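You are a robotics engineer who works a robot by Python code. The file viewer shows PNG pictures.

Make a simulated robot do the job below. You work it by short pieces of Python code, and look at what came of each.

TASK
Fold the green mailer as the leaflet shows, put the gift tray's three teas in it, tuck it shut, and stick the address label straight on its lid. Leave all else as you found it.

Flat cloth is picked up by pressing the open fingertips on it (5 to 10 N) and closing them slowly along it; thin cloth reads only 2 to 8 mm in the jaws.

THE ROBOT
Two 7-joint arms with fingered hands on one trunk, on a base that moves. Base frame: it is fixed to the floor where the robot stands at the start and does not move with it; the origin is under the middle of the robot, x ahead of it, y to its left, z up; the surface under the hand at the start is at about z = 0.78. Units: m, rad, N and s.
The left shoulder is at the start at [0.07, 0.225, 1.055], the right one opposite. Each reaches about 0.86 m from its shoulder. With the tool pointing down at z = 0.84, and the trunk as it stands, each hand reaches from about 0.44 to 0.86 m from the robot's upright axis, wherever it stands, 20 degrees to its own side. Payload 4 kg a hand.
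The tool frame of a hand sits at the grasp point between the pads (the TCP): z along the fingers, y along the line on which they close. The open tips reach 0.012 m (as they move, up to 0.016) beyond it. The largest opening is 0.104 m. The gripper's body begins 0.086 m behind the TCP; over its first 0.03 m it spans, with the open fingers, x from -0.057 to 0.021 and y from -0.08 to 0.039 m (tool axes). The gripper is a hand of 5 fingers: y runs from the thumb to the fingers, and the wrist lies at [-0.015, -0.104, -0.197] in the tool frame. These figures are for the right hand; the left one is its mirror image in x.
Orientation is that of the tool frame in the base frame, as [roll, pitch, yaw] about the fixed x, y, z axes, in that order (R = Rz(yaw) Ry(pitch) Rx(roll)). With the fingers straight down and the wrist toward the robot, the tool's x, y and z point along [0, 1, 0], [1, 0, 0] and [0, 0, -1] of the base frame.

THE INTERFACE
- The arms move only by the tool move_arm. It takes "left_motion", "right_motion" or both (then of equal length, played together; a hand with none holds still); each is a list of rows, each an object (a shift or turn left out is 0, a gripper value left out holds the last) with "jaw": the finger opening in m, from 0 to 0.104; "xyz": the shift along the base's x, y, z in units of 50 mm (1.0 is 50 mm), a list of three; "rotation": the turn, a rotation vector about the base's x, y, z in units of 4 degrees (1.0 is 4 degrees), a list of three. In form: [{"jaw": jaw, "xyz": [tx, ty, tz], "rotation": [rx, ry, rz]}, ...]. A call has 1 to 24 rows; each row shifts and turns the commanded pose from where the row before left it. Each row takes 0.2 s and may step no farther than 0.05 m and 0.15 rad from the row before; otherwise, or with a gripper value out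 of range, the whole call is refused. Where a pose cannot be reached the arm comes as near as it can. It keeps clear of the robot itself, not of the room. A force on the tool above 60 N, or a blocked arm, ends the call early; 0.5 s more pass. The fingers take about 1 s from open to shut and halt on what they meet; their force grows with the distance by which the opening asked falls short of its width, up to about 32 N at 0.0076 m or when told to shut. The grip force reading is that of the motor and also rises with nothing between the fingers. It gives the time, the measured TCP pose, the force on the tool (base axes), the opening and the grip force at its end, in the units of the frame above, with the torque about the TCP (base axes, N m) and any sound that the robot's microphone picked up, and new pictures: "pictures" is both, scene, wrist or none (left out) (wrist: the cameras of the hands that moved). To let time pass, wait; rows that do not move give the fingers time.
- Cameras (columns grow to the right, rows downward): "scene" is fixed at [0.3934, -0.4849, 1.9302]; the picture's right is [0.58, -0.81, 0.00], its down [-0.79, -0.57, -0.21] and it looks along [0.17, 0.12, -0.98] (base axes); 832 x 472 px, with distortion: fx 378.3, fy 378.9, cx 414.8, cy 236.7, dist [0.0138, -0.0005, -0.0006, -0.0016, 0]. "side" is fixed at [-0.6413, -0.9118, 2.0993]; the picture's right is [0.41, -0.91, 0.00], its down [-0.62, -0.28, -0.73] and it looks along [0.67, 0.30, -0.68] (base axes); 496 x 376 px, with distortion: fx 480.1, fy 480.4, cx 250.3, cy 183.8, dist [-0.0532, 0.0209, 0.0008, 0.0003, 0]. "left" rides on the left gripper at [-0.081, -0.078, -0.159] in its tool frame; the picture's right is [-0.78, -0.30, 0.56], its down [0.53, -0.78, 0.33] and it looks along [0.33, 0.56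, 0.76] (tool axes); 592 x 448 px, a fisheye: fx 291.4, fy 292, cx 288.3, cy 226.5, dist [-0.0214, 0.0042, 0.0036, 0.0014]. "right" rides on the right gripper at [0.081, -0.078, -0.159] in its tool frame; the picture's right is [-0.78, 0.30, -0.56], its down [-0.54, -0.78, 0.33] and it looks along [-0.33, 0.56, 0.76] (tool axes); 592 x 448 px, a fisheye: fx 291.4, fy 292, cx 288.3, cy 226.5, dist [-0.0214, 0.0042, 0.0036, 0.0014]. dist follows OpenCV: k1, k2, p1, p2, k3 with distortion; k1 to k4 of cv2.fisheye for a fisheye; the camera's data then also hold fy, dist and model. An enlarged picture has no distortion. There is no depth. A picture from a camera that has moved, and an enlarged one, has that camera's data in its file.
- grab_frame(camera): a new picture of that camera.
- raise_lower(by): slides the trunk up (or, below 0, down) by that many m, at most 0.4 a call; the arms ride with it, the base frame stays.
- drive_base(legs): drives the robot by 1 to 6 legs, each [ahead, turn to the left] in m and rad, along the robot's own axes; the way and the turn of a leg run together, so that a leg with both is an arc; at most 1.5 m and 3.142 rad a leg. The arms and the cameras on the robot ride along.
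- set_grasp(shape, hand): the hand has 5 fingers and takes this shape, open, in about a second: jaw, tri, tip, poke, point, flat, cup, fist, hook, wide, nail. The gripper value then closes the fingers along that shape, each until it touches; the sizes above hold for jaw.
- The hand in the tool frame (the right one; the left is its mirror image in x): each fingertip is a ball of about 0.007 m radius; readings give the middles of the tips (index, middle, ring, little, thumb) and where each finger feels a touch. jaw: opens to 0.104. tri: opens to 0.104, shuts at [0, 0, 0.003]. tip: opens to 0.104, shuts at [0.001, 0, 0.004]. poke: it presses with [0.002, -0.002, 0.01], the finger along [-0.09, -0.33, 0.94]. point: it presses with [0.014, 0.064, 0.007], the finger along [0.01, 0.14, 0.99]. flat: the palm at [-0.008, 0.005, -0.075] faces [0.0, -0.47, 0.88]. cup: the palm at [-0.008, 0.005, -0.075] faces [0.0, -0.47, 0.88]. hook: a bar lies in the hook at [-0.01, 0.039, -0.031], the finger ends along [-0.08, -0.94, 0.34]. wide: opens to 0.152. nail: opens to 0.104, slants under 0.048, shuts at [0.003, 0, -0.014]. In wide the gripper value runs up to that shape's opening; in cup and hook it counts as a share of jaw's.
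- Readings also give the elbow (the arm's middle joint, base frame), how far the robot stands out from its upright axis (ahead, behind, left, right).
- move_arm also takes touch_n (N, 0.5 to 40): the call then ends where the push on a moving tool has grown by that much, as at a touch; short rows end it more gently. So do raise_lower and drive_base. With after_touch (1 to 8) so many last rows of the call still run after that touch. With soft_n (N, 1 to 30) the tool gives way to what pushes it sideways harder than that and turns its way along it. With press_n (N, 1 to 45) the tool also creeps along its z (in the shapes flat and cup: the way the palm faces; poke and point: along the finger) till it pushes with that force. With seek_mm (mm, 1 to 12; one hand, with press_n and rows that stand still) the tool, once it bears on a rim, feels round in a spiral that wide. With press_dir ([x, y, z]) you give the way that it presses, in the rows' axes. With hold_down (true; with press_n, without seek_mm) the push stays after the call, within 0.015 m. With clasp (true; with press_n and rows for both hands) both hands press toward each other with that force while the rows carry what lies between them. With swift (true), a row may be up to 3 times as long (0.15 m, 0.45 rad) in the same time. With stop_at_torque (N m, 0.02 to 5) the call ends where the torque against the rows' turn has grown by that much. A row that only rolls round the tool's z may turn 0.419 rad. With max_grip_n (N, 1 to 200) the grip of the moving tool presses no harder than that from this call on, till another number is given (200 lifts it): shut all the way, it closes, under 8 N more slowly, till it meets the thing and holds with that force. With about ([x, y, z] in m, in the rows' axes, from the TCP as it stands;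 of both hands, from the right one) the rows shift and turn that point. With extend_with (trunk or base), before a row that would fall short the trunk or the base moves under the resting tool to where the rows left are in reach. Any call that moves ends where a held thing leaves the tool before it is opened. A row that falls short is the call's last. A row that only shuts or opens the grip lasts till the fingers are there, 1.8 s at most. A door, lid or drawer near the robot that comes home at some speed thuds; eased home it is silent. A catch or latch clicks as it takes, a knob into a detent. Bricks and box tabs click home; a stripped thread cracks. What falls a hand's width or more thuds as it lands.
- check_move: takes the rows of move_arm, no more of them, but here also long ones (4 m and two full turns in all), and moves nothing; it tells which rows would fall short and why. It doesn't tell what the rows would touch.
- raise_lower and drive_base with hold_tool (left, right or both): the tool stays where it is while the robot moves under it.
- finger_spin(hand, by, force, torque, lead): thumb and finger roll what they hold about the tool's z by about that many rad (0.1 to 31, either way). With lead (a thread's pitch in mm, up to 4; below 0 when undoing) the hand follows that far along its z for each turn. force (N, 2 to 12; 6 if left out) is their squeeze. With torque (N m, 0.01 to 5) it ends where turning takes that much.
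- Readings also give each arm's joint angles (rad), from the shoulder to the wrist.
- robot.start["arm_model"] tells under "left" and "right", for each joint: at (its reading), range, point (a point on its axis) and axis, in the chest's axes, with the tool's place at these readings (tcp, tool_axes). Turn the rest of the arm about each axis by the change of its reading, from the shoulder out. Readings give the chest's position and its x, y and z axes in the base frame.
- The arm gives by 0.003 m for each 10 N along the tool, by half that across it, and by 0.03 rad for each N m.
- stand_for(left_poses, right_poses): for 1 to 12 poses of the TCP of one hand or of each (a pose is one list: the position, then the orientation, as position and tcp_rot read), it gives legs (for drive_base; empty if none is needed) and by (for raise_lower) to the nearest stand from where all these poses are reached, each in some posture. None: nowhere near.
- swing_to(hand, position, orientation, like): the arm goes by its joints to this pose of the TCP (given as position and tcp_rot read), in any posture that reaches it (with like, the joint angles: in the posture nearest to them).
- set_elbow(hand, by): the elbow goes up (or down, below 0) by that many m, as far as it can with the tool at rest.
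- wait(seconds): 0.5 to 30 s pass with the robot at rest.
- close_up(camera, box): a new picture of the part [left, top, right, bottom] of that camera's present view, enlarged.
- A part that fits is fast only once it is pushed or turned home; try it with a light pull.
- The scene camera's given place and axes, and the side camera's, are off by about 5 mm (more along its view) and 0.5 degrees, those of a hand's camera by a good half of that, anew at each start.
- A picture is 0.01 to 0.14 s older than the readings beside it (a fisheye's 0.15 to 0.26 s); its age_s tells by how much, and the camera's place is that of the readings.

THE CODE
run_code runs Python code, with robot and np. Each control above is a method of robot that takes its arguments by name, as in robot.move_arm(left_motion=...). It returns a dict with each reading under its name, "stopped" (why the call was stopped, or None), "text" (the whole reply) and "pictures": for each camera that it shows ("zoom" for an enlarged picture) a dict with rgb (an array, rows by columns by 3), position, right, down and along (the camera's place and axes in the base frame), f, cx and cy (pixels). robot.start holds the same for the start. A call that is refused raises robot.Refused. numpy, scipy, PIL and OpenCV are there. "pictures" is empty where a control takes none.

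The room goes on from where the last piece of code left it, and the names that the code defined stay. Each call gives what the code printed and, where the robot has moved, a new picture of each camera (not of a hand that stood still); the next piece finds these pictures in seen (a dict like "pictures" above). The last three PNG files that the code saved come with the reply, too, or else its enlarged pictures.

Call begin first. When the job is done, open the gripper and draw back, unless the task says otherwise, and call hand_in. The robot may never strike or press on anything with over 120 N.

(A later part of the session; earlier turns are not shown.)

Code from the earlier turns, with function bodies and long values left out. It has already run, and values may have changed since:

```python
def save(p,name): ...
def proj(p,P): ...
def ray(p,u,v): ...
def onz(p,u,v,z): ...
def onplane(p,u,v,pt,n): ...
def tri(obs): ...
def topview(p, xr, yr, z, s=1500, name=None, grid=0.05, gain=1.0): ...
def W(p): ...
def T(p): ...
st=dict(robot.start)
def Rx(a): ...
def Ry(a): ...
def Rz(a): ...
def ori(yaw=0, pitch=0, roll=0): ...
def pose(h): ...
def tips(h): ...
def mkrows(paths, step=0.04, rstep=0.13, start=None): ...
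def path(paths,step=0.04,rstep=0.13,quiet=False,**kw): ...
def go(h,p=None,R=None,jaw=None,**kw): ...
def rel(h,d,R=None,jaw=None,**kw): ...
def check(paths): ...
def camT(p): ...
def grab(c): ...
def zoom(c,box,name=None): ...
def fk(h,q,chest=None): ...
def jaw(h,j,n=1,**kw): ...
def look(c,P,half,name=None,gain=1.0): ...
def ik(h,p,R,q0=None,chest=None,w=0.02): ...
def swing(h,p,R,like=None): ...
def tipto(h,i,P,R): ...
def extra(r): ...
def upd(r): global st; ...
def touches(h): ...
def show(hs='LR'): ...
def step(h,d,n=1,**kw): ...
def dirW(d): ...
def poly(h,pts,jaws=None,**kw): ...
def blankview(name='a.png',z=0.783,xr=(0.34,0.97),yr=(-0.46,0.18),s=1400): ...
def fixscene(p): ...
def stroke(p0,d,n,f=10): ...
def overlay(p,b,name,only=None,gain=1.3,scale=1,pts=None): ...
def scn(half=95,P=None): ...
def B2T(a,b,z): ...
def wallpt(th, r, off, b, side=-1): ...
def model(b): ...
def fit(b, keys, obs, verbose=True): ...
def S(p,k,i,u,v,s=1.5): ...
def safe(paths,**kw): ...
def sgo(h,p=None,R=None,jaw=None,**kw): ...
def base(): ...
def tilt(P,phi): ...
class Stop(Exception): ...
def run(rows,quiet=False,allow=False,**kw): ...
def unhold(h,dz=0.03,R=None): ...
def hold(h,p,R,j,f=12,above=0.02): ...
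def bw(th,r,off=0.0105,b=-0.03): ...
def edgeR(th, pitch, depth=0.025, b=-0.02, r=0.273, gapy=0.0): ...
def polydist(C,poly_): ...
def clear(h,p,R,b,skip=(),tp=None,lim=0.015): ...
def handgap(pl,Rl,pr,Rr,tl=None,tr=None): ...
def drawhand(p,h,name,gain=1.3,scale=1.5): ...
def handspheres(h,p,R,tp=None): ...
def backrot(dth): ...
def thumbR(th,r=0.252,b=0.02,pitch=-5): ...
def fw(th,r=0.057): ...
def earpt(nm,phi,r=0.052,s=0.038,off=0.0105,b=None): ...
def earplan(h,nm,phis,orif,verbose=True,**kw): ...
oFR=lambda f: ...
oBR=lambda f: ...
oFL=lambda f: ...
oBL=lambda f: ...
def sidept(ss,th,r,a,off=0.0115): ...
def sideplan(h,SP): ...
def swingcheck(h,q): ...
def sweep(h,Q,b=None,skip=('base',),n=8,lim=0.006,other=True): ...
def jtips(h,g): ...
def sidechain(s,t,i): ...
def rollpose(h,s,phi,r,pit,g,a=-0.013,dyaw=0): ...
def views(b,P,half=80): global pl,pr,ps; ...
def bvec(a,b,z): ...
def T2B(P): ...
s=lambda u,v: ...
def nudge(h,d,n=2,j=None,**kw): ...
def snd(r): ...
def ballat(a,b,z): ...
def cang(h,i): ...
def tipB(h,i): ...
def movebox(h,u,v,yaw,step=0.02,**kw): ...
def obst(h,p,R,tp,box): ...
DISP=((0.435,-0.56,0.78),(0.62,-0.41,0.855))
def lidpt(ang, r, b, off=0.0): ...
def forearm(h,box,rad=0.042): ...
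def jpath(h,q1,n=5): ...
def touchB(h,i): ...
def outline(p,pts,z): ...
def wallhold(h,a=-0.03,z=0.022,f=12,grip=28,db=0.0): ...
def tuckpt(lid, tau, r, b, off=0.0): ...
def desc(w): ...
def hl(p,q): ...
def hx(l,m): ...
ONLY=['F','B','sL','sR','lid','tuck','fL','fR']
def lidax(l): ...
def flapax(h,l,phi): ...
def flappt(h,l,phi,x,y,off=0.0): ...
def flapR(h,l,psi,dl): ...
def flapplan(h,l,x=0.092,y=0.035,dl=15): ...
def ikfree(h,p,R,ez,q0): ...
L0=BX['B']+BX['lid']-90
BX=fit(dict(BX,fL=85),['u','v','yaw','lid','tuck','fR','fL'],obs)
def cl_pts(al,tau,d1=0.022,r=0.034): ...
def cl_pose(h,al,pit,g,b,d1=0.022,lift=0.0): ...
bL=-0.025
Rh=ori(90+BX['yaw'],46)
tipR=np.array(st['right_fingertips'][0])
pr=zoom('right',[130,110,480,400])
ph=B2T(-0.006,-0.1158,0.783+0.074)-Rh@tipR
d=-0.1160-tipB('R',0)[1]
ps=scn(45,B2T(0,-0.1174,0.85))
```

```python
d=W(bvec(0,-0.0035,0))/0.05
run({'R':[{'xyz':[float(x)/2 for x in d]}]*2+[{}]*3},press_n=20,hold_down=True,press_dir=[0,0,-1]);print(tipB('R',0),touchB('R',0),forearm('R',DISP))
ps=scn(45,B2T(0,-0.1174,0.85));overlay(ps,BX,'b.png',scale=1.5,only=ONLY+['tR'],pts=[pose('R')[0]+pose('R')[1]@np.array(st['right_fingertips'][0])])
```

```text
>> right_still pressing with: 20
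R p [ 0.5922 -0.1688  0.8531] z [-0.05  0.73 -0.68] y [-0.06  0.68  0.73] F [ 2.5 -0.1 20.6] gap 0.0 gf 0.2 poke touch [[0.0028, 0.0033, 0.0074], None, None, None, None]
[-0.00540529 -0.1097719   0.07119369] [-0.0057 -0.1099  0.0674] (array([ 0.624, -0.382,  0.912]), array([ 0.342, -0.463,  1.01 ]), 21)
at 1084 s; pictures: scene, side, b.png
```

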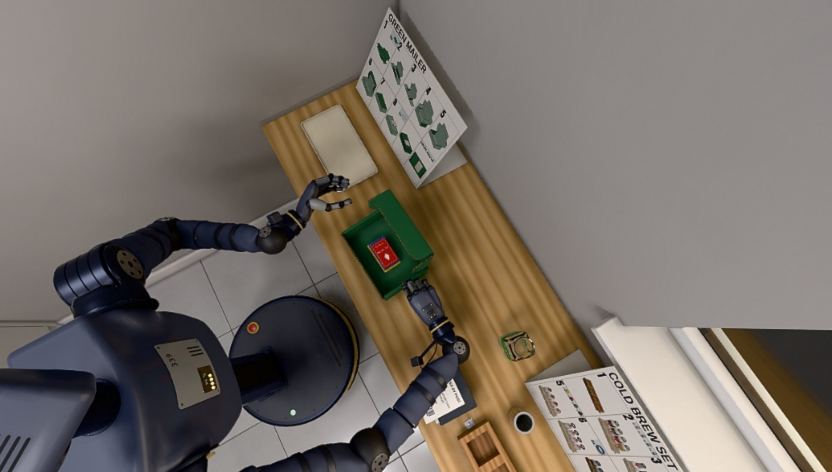

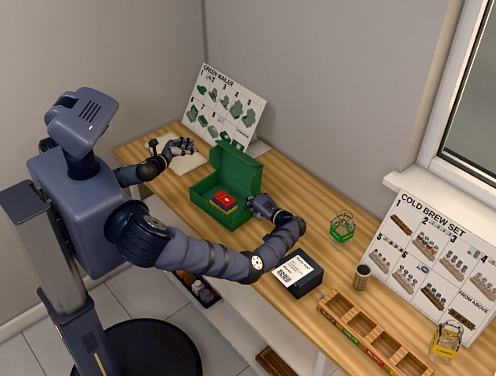

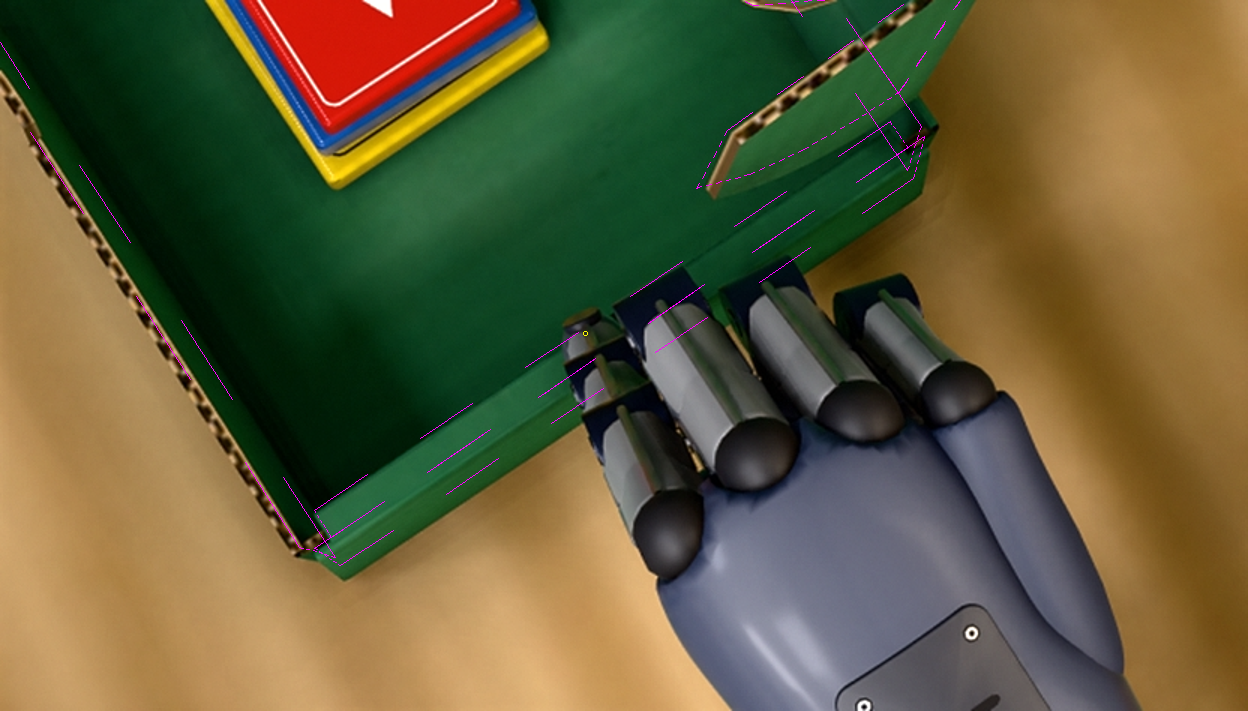

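```python
unhold('R',0.012);print(tipB('R',0))
def seat(target,tol=0.0008):
    for k in range(4):
        t=tipB('R',0)
        nudge('R',bvec(0,target-t[1],0.078-t[2]),n=3,quiet=True);t1=tipB('R',0)
        run({'R':[{'xyz':[0,0,-0.04]}]*5},touch_n=1.5,quiet=True);t2=tipB('R',0);print(np.round(t1,4),np.round(t2,4))
        if abs(t2[1]-target)<tol: return True
        nudge('R',[0,0,0.005],quiet=True);target-=0.5*(t2[1]-t1[1]) if False else 0
    return False
ok=seat(-0.1170);print(ok)
if ok:
    run({'R':[{}]*4},press_n=20,hold_down=True,press_dir=[0,0,-1]);print(tipB('R',0),touchB('R',0),forearm('R',DISP))
ps=scn(45,B2T(0,-0.1174,0.85));overlay(ps,BX,'b.png',scale=1.5,only=ONLY+['tR'],pts=[pose('R')[0]+pose('R')[1]@np.array(st['right_fingertips'][0])])
```

```text
[-0.00554661 -0.1215337   0.07119452]
  >> stopped in row 3 (right hand): the force on the tool changed by as much as was asked; the commanded pose now lies on the row's line, as far along as the tool got
[-0.0075 -0.1158  0.0743] [-0.008  -0.1129  0.0746]
  >> stopped in row 5 (right hand): the force on the tool changed by as much as was asked; the commanded pose now lies on the row's line, as far along as the tool got
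[-0.0066 -0.1188  0.0774] [-0.0057 -0.1159  0.0722]
  >> stopped in row 5 (right hand): the force on the tool changed by as much as was asked; the commanded pose now lies on the row's line, as far along as the tool got
[-0.0071 -0.1168  0.0804] [-0.0068 -0.1172  0.0726]
True
  >> right_still pressing with: 20
R p [ 0.5911 -0.1726  0.8536] z [-0.05  0.73 -0.69] y [-0.05  0.68  0.73] F [-1.5 -6.2 17.9] gap 0.0 gf 0.1 poke touch [[0.0009, 0.0052, 0.0093], None, None, None, None]
[-0.00612048 -0.11701635  0.06986436] [-0.0052 -0.1108  0.068 ] (array([ 0.622, -0.385,  0.913]), array([ 0.338, -0.463,  1.009]), 21)
at 1094 s; pictures: scene, side, b.png
```

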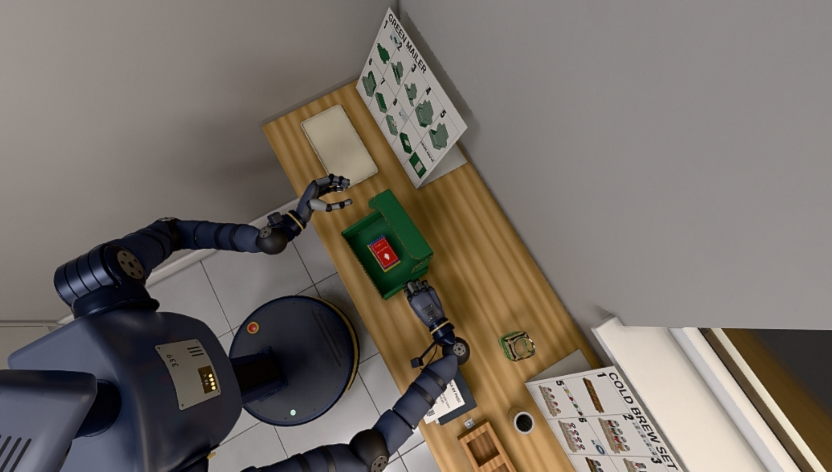

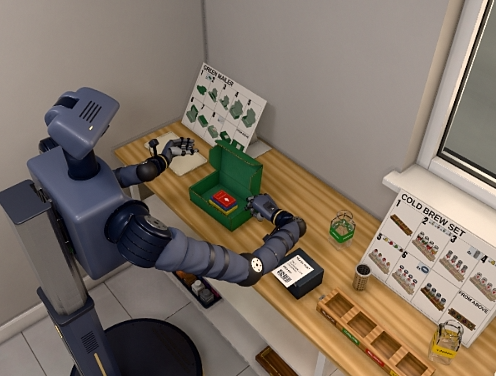

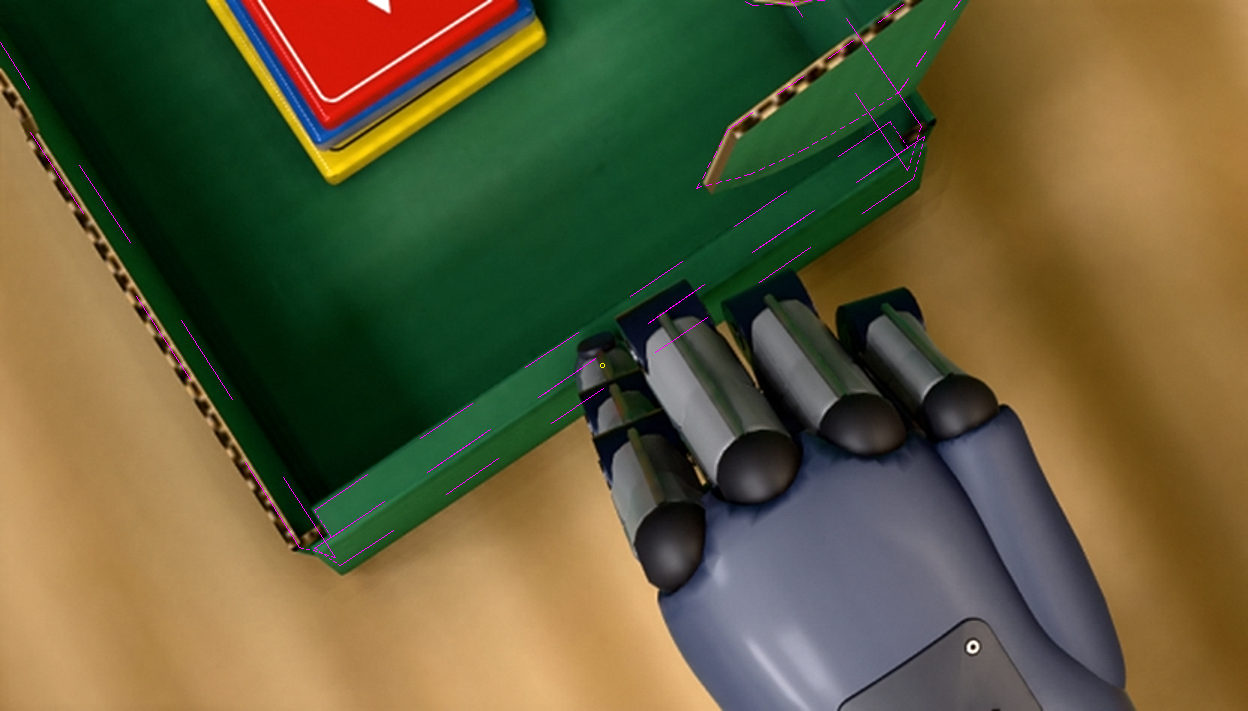

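```python
d=W(bvec(0,-0.004,0))/0.05
run({'R':[{'xyz':[float(x)/2 for x in d]}]*2+[{}]*3},press_n=20,hold_down=True,press_dir=[0,0,-1]);print(tipB('R',0),touchB('R',0),forearm('R',DISP))
BX['v']+=0.001
Q=[(np.array([0.60,0.17,1.0]),flapR('L',L0,35,5),0.04),(np.array([0.62,0.17,1.02]),flapR('L',L0,18,25),0.04)]
print(sweep('L',Q))
for w in Q:
    safe({'L':[w]},quiet=True);print(st['left_joint angles'],T(st['left_elbow']))
C1=[cl_pose('L',al,pit,0.104,bL) for al,pit in[(98,0),(85,0),(70,0),(55,3),(42,6),(34,8)]]
Q=[(np.array([0.61,0.08,1.07]),ori(-10,5),0.104),(C1[0][0]+bvec(0.012,0,0.085),C1[0][1],0.104)]
print(sweep('L',Q));check({'L':Q+C1});
```

```text
>> right_still pressing with: 20
R p [ 0.591  -0.1759  0.8522] z [-0.05  0.73 -0.68] y [-0.06  0.68  0.73] F [-3.4 -5.8 20. ] gap 0.0 gf 0.1 poke touch [[-0.0005, 0.0094, 0.0112], None, None, None, None]
[-0.00578301 -0.1177302   0.07042379] [-0.0042 -0.1099  0.0684] (array([ 0.622, -0.389,  0.91 ]), array([ 0.341, -0.462,  1.011]), 17)
{}
  >> right_still pressing with: 20
[-0.002, 1.094, -0.302, 1.932, 0.012, -0.232, 2.608] [0.11248344 0.37541061 1.0636    ]
  >> right_still pressing with: 20
[2.054, 1.22, -2.527, 1.759, 0.564, 0.089, 2.419] [0.21419904 0.39437422 1.2661    ]
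{}
CHECK left hand would fall short: row 1, 2, 3, 4, 5, 6, 7 (row 1: joint 3, 7 at its end (1 is at the shoulder); short by 0.091 m and 1.1 rad; another posture of the arm reaches the last pose; with extend_with the robot looks for a place from which the rows are in reach)
left fingertips at the last pose, as now bent (base frame): [[0.453, -0.304, 0.921], [0.458, -0.289, 0.921], [0.465, -0.273, 0.926], [0.469, -0.259, 0.938], [0.404, -0.279, 0.915]]
at 1100 s; pictures: scene, left, side
```

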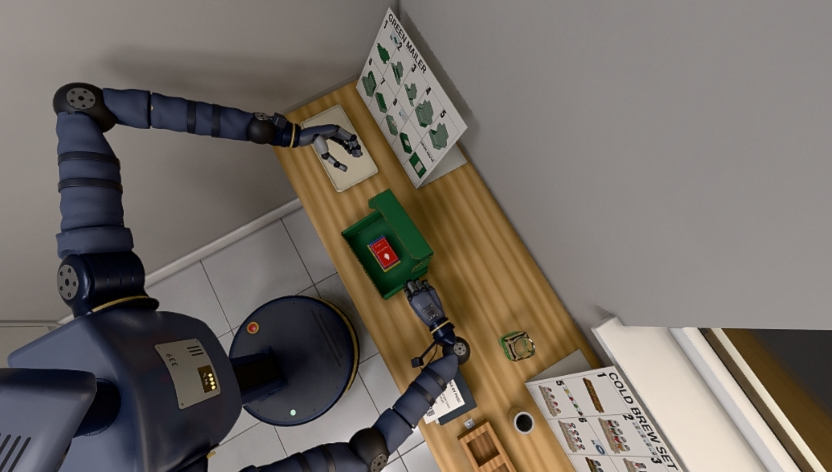

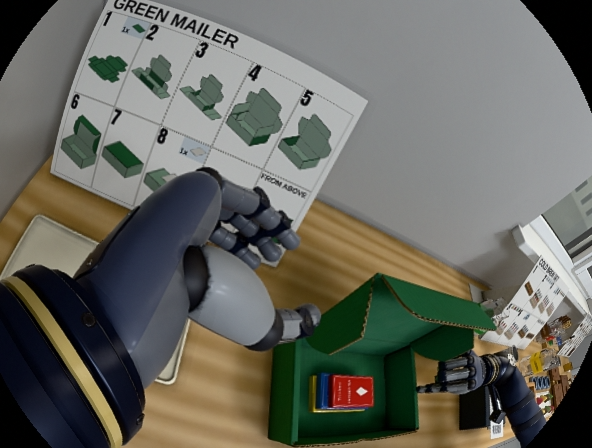

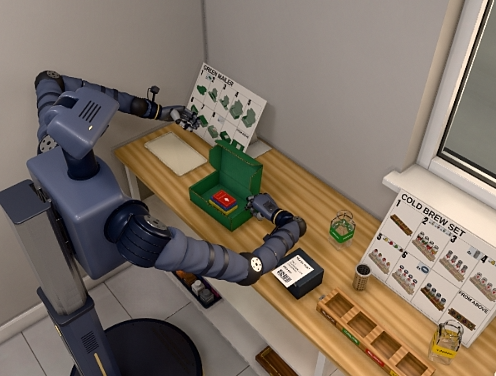

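```python
pt=np.array([0.60,0.17,1.04]);Rt=flapR('L',L0,18,40)
q,e1,e2,pts=ik('L',pt,Rt,np.array([0.5,0.9,-0.4,1.7,1.5,-0.8,0.8]));print(np.round(q,2),e1,e2,np.round(pts[3],3))
swingcheck('L',q)
q0=np.array(st['left_joint angles'])
LEAF=((0.76,0.07,0.78),(0.97,0.52,1.07))
for s_ in np.linspace(0,1,9):
    p_,R_,pts=fk('L',q0+(q-q0)*s_);print(np.round(p_,3),np.round(pts[5],3),obst('L',p_,R_,None,LEAF),clear('L',p_,R_,BX,lim=0.05))
```

```text
[ 0.48  1.13 -0.35  1.86  1.28 -0.94  1.14] 1.0546008458948445e-05 0.00011602754852053373 [0.177 0.382 1.1  ]
[[0.62 0.17 1.02 0.21 0.39 1.26]
 [0.64 0.14 1.03 0.22 0.39 1.24]
 [0.66 0.12 1.04 0.23 0.39 1.21]
 [0.66 0.11 1.04 0.23 0.38 1.18]
 [0.65 0.12 1.04 0.22 0.38 1.15]
 [0.63 0.14 1.04 0.2  0.38 1.12]
 [0.6  0.17 1.04 0.18 0.38 1.1 ]]
[0.62  0.169 1.021] [0.464 0.3   1.114] ('f1', 97) []
[0.64  0.145 1.029] [0.478 0.27  1.12 ] ('f1', 78) []
[0.653 0.127 1.036] [0.487 0.246 1.126] ('f1', 65) []
[0.66  0.115 1.04 ] [0.492 0.23  1.134] ('f1', 58) [('tuck', 'tip4', 48)]
[0.66  0.111 1.043] [0.494 0.222 1.143] ('f1', 58) [('tuck', 'tip4', 46)]
[0.655 0.116 1.043] [0.492 0.223 1.152] ('f1', 64) []
[0.643 0.127 1.043] [0.486 0.234 1.16 ] ('f1', 75) []
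[0.625 0.146 1.041] [0.476 0.254 1.168] ('f1', 93) []
[0.6  0.17 1.04] [0.46  0.28  1.176] ('f1', 115) []
at 1100 s; pictures: none, as the robot has not moved
```

```python
pt=np.array([0.585,0.17,1.07])
q,e1,e2,pts=ik('L',pt,Rt,q);print(np.round(q,2),e1,e2,np.round(pts[3],3))
swing('L',pt,Rt,like=q);print(st['left_joint angles'],T(st['left_elbow']));show('R')
bL=-0.045
C1=[cl_pose('L',al,pit,0.104,bL) for al,pit in[(98,0),(85,0),(70,0),(55,3),(42,6),(34,8)]]
Q=[(np.array([0.61,0.08,1.08]),ori(-15,5),0.104),(C1[0][0]+bvec(0.012,0,0.085),C1[0][1],0.104)]
def pinchpose(h,al,tau,b,d1=0.022,r=0.036):
    Pf,Pt,tip=cl_pts(al,tau,d1,r);dv=Pf-Pt;dist=np.linalg.norm(dv)
    gs=np.linspace(0.005,0.104,200)
    def vec(g):
        tp=jtips(h,g);f=(tp[0]+tp[1])/2;return (f-tp[4])[1:]
    g=float(np.interp(dist,[np.linalg.norm(vec(x)) for x in gs],gs));v=vec(g)
    pit=np.degrees(np.arctan2(dv[1],dv[0])+np.arctan2(v[1],v[0]))
    w=cl_pose(h,al,pit,g,b,d1);return w,pit,tip
C2=[]
for al,tau in[(34,73),(34,85),(33,97),(32,106),(28,106),(24,106),(20,105)]:
    w,pit,tip=pinchpose('L',al,tau,bL);C2.append(w)
    print(al,tau,np.round(w[0],3),round(pit,1),round(w[2],4),np.round(tip,4),clear('L',w[0],w[1],dict(BX,lid=90-al,B=90,tuck=tau),tp=jtips('L',w[2]),lim=0.012),handgap(w[0],w[1],*pose('R')))
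C3=[cl_pose('L',al,pit,g,bL) for al,pit,g in[(19,18,0.07),(10,12,0.08),(0,10,0.08)]]
print(sweep('L',Q));check({'L':Q+C1+C2+C3});
```

```text
[ 0.49  1.19 -0.31  1.92  1.32 -0.97  1.19] 2.9754143545305036e-06 9.822882720002784e-06 [0.169 0.391 1.118]
  >> right_still pressing with: 20
L p [0.585  0.1684 1.07  ] z [ 0.2  -0.72 -0.67] y [ 0.91  0.38 -0.14] F [-0.7 -0.6  0.5] gap 0.0388 gf 0.1 jaw touch None
[0.483, 1.197, -0.307, 1.925, 1.325, -0.963, 1.194] [0.16895571 0.39225501 1.1185    ]
R p [ 0.5923 -0.171   0.8541] z [-0.05  0.73 -0.68] y [-0.06  0.68  0.73] F [-0.9  1.1 19.1] gap 0.0 gf 0.1 poke touch [[0.001, 0.0048, 0.0106], None, None, None, None]
34 73 [ 0.54  -0.099  0.924] 12.4 0.0433 [-0.0916  0.1099] [('lid', 'tip1', 1), ('tuck', 'tip4', 1)] ('tip0', 'f1', 62)
34 85 [ 0.542 -0.099  0.921] 20.0 0.0411 [-0.0826  0.1008] [('lid', 'tip1', 1), ('tuck', 'tip4', 1)] ('tip0', 'f1', 61)
33 97 [ 0.543 -0.099  0.915] 28.7 0.0386 [-0.0723  0.0913] [('lid', 'tip1', 1), ('tuck', 'tip4', 1)] ('tip0', 'f1', 61)
32 106 [ 0.544 -0.099  0.911] 35.7 0.0366 [-0.0638  0.0854] [('lid', 'tip1', 1), ('tuck', 'tip4', 1)] ('tip0', 'f1', 61)
28 106 [ 0.54  -0.099  0.903] 39.7 0.0366 [-0.0647  0.0756] [('lid', 'tip1', 1), ('tuck', 'tip4', 1)] ('tip0', 'f1', 61)
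24 106 [ 0.536 -0.1    0.894] 43.7 0.0366 [-0.0649  0.0658] [('lid', 'tip1', 1), ('tuck', 'tip4', 1)] ('tip0', 'f1', 62)
20 105 [ 0.533 -0.1    0.885] 47.0 0.0368 [-0.0655  0.0561] [('F', 'tip4', 9), ('lid', 'tip1', 1), ('tuck', 'tip4', 1)] ('tip0', 'f1', 64)
{}
CHECK every row is in reach
left fingertips at the last pose, as now bent (base frame): [[0.43, -0.316, 0.856], [0.436, -0.301, 0.856], [0.442, -0.286, 0.86], [0.446, -0.271, 0.872], [0.381, -0.292, 0.847]]
at 1104 s; pictures: scene, left, side
```

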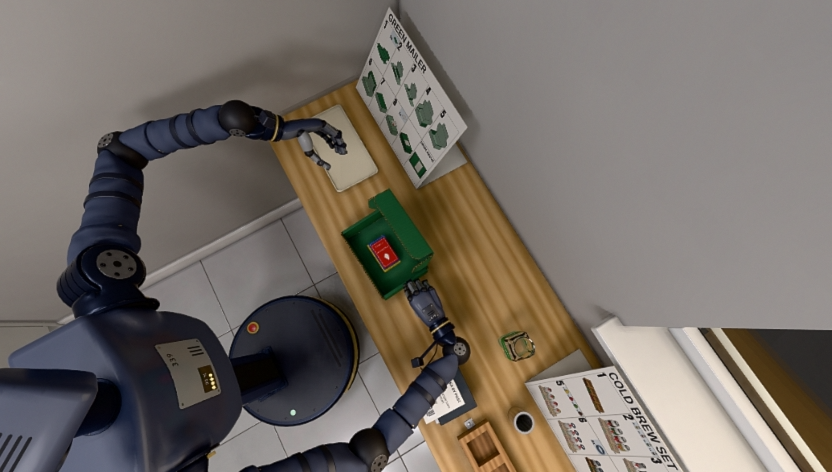

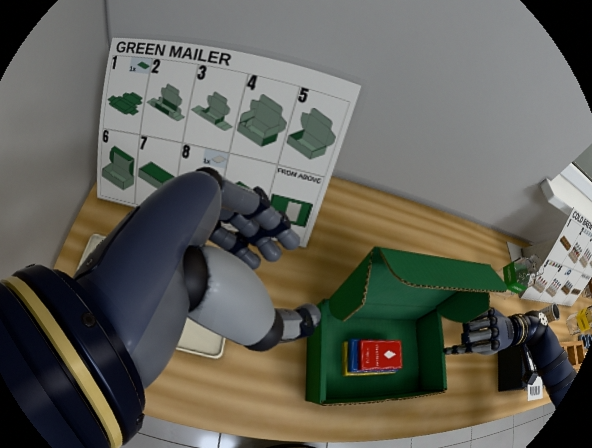

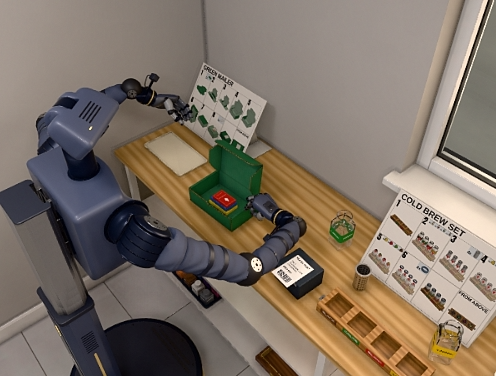

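```python
D1=0.028
C1=[cl_pose('L',al,pit,0.104,bL,D1) for al,pit in[(98,0),(85,0),(70,0),(55,3),(42,6),(34,8)]]
hook=cl_pose('L',98,0,0.104,bL,D1,lift=0.010)
Q=[(np.array([0.61,0.08,1.08]),ori(-15,5),0.104),(hook[0]+[0,0,0.09],hook[1],0.104)]
print(sweep('L',Q))
safe({'L':Q});print(st['left_joint angles'],T(st['left_elbow']))
print(sweep('L',[hook],lim=0.015),tipB('R',0))
pl=grab('left');overlay(pl,BX,'a.png',scale=1.5,only=ONLY)
```

```text
{}
  >> right_still pressing with: 20
L p [ 0.6411 -0.0909  1.0582] z [ 0.    0.01 -1.  ] y [1.   0.08 0.  ] F [-0.6 -0.1  0.1] gap 0.1014 gf 0.0 jaw touch None
[1.225, 0.276, -1.005, 1.616, 0.606, -1.745, 1.025] [0.40435668 0.16262523 1.1239    ]
{(0, 'lid'): ('tip3', 4), (0, 'tuck'): ('tip3', 4)} [-0.00507864 -0.11818443  0.07010033]
at 1108 s; pictures: scene, left, side, a.png
```

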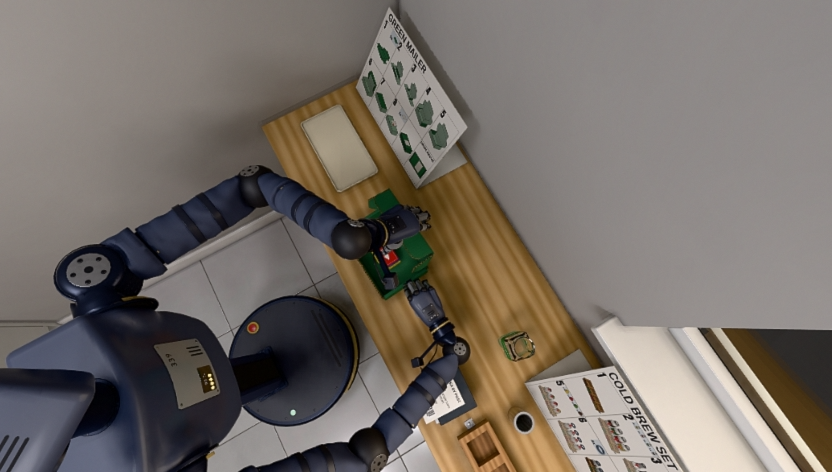

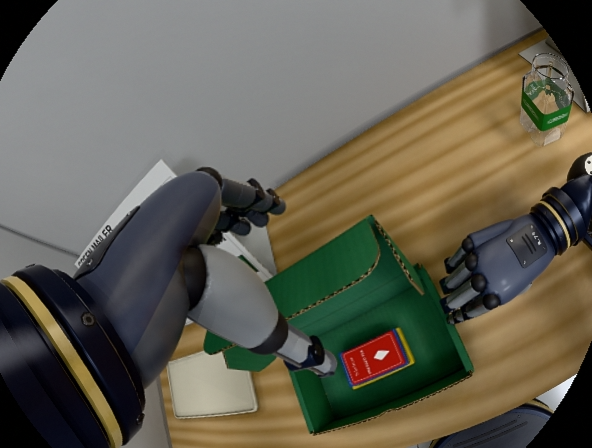

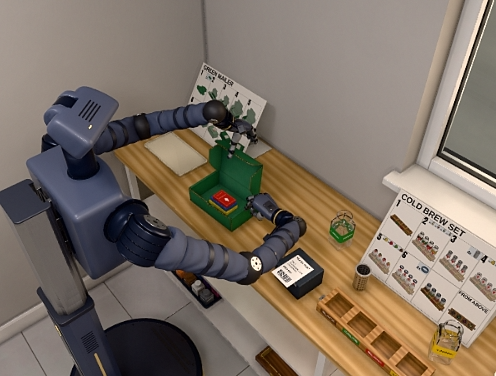

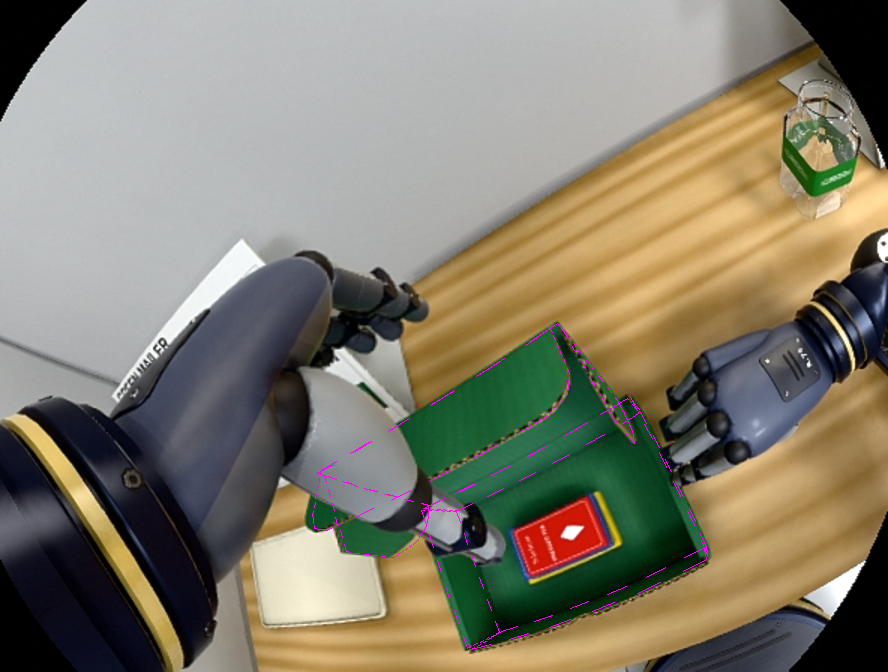

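```python
hk=(hook[0]+bvec(0.004,0,0),hook[1],0.104)
safe({'L':[(hk[0]+[0,0,0.05],hk[1],0.104),hk]},step=0.015)
for w in C1[:4]:
    safe({'L':[w]},step=0.008,rstep=0.05)
show('R')
bb=dict(BX,B=90,lid=35)
pl=grab('left');overlay(pl,bb,'a.png',scale=1.5,only=ONLY)
ps=scn(95,[BX['u']+0.0,BX['v'],0.8]);overlay(ps,bb,'b.png',scale=1.5,only=ONLY)
pr=zoom('right',[130,110,480,400]);overlay(pr,bb,'c.png',scale=1.5,only=ONLY)
```

```text
>> right_still pressing with: 20
L p [ 0.6479 -0.0896  0.9672] z [-0.01  0.   -1.  ] y [ 1.    0.08 -0.01] F [-0.8  0.1  0.8] gap 0.1014 gf 0.1 jaw touch None
  >> right_still pressing with: 20
L p [ 0.6333 -0.0913  0.9675] z [ 0.01 -0.   -1.  ] y [1.   0.08 0.01] F [-0.2  1.1 -0.6] gap 0.1014 gf 0.0 jaw touch None
  >> right_still pressing with: 20
L p [ 0.6053 -0.0942  0.9724] z [-0. -0. -1.] y [ 1.    0.08 -0.  ] F [ 0.8 -0.6  0.6] gap 0.1003 gf 0.1 jaw touch [[-0.0069, 0.0453, -0.0213], None, None, None, None]
  >> right_still pressing with: 20
L p [ 0.5779 -0.0966  0.9661] z [-0.  0. -1.] y [ 1.    0.08 -0.  ] F [2.2 0.4 0. ] gap 0.1006 gf 0.0 jaw touch [[-0.0048, 0.0446, 0.0067], None, None, None, None]
  >> right_still pressing with: 20
L p [ 0.548  -0.099   0.9528] z [ 0.05  0.01 -1.  ] y [1.   0.08 0.05] F [ 2.5 -0.2  0.2] gap 0.1011 gf 0.0 jaw touch [[-0.0067, 0.0462, 0.0078], None, None, None, None]
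R p [ 0.5915 -0.1722  0.8546] z [-0.05  0.73 -0.68] y [-0.06  0.68  0.73] F [-1.3  0.9 20.1] gap 0.0 gf 0.1 poke touch [[0.0011, 0.0037, 0.01], None, None, None, None]
at 1115 s; pictures: scene, left, side, a.png, b.png, c.png
```

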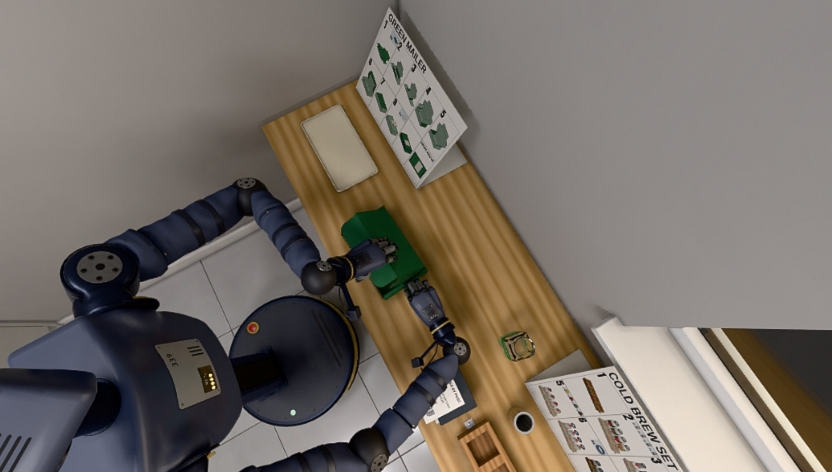

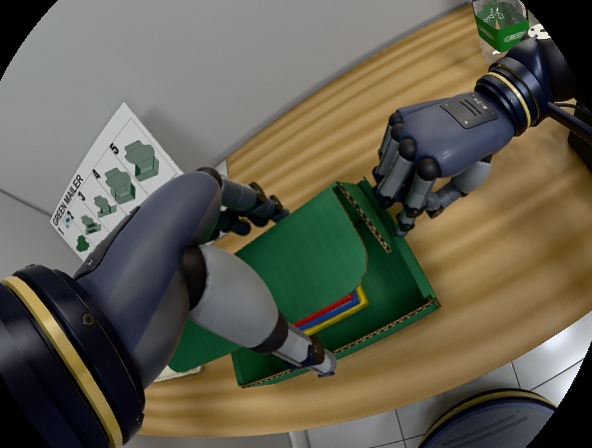

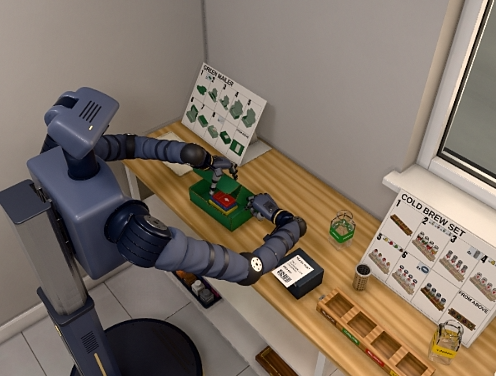

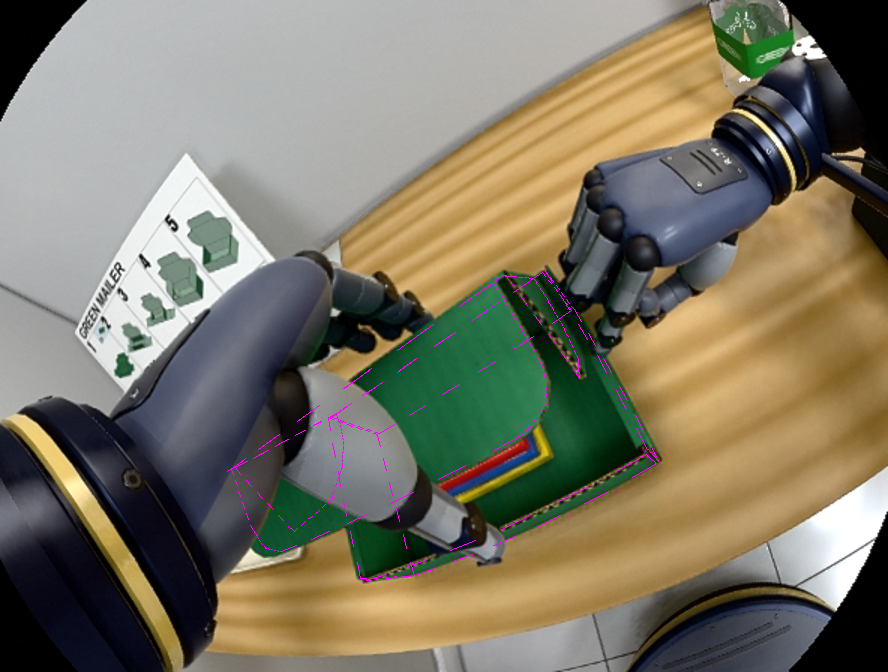

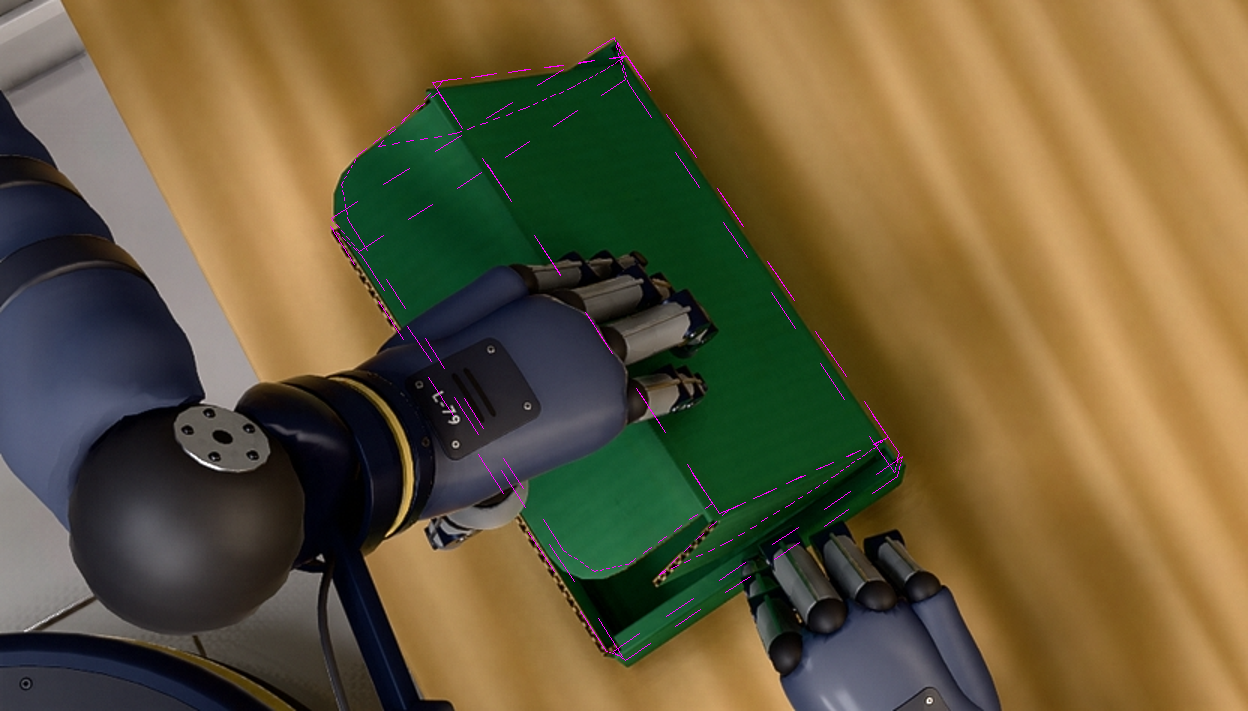

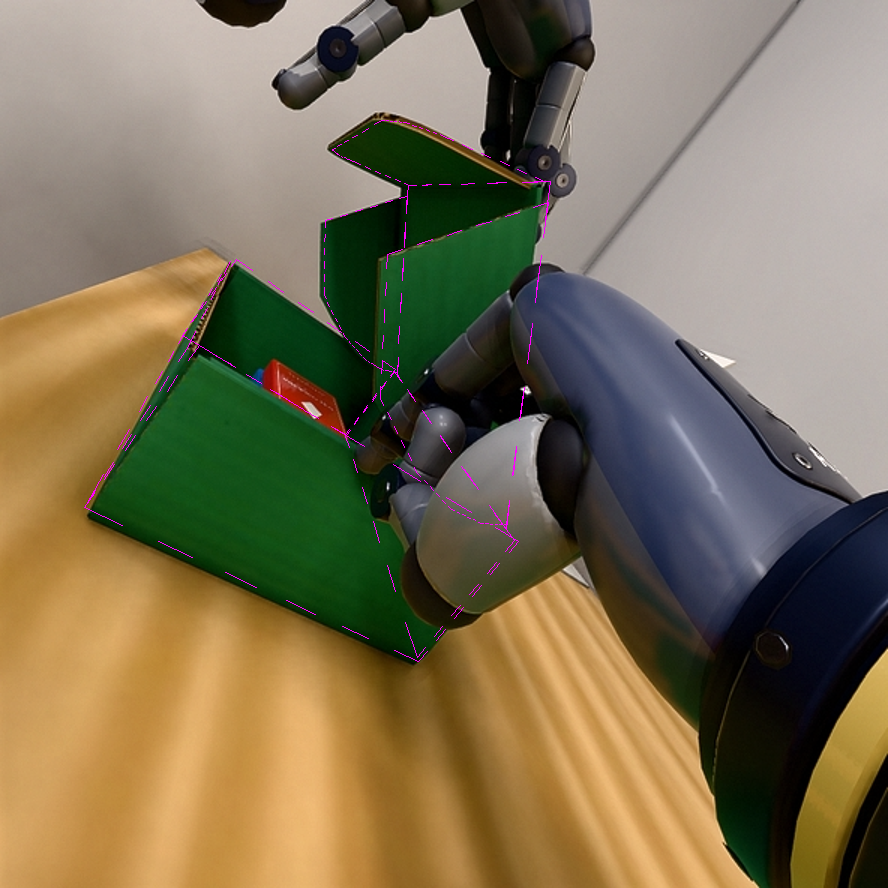

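```python
for w in C1[4:]:
    safe({'L':[w]},step=0.006,rstep=0.05)
show('R')
bb=dict(BX,B=90,lid=56,fL=88)
pl=grab('left');overlay(pl,bb,'a.png',scale=1.5,only=ONLY)
ps=scn(95,[BX['u']+0.0,BX['v'],0.8]);overlay(ps,bb,'b.png',scale=1.5,only=ONLY)
pr=zoom('right',[130,110,400,380]);overlay(pr,bb,'c.png',scale=1.5,only=ONLY)
```

```text
>> right_still pressing with: 20
L p [ 0.5274 -0.1008  0.9312] z [ 0.1   0.   -0.99] y [0.99 0.08 0.1 ] F [2.3 0.3 0.8] gap 0.1007 gf 0.0 jaw touch [[-0.0062, 0.0466, 0.0079], None, None, None, None]
  >> right_still pressing with: 20
L p [ 0.5166 -0.1012  0.9195] z [ 0.14  0.02 -0.99] y [0.99 0.08 0.14] F [ 2.7 -0.8  1.5] gap 0.101 gf 0.1 jaw touch [[-0.0061, 0.0471, 0.009], None, None, None, None]
R p [ 0.5921 -0.1722  0.8552] z [-0.05  0.73 -0.68] y [-0.06  0.68  0.73] F [ 0.1  0.3 21.4] gap 0.0 gf 0.0 poke touch [[0.0013, 0.0034, 0.0106], None, None, None, None]
at 1117 s; pictures: scene, left, side, a.png, b.png, c.png
```

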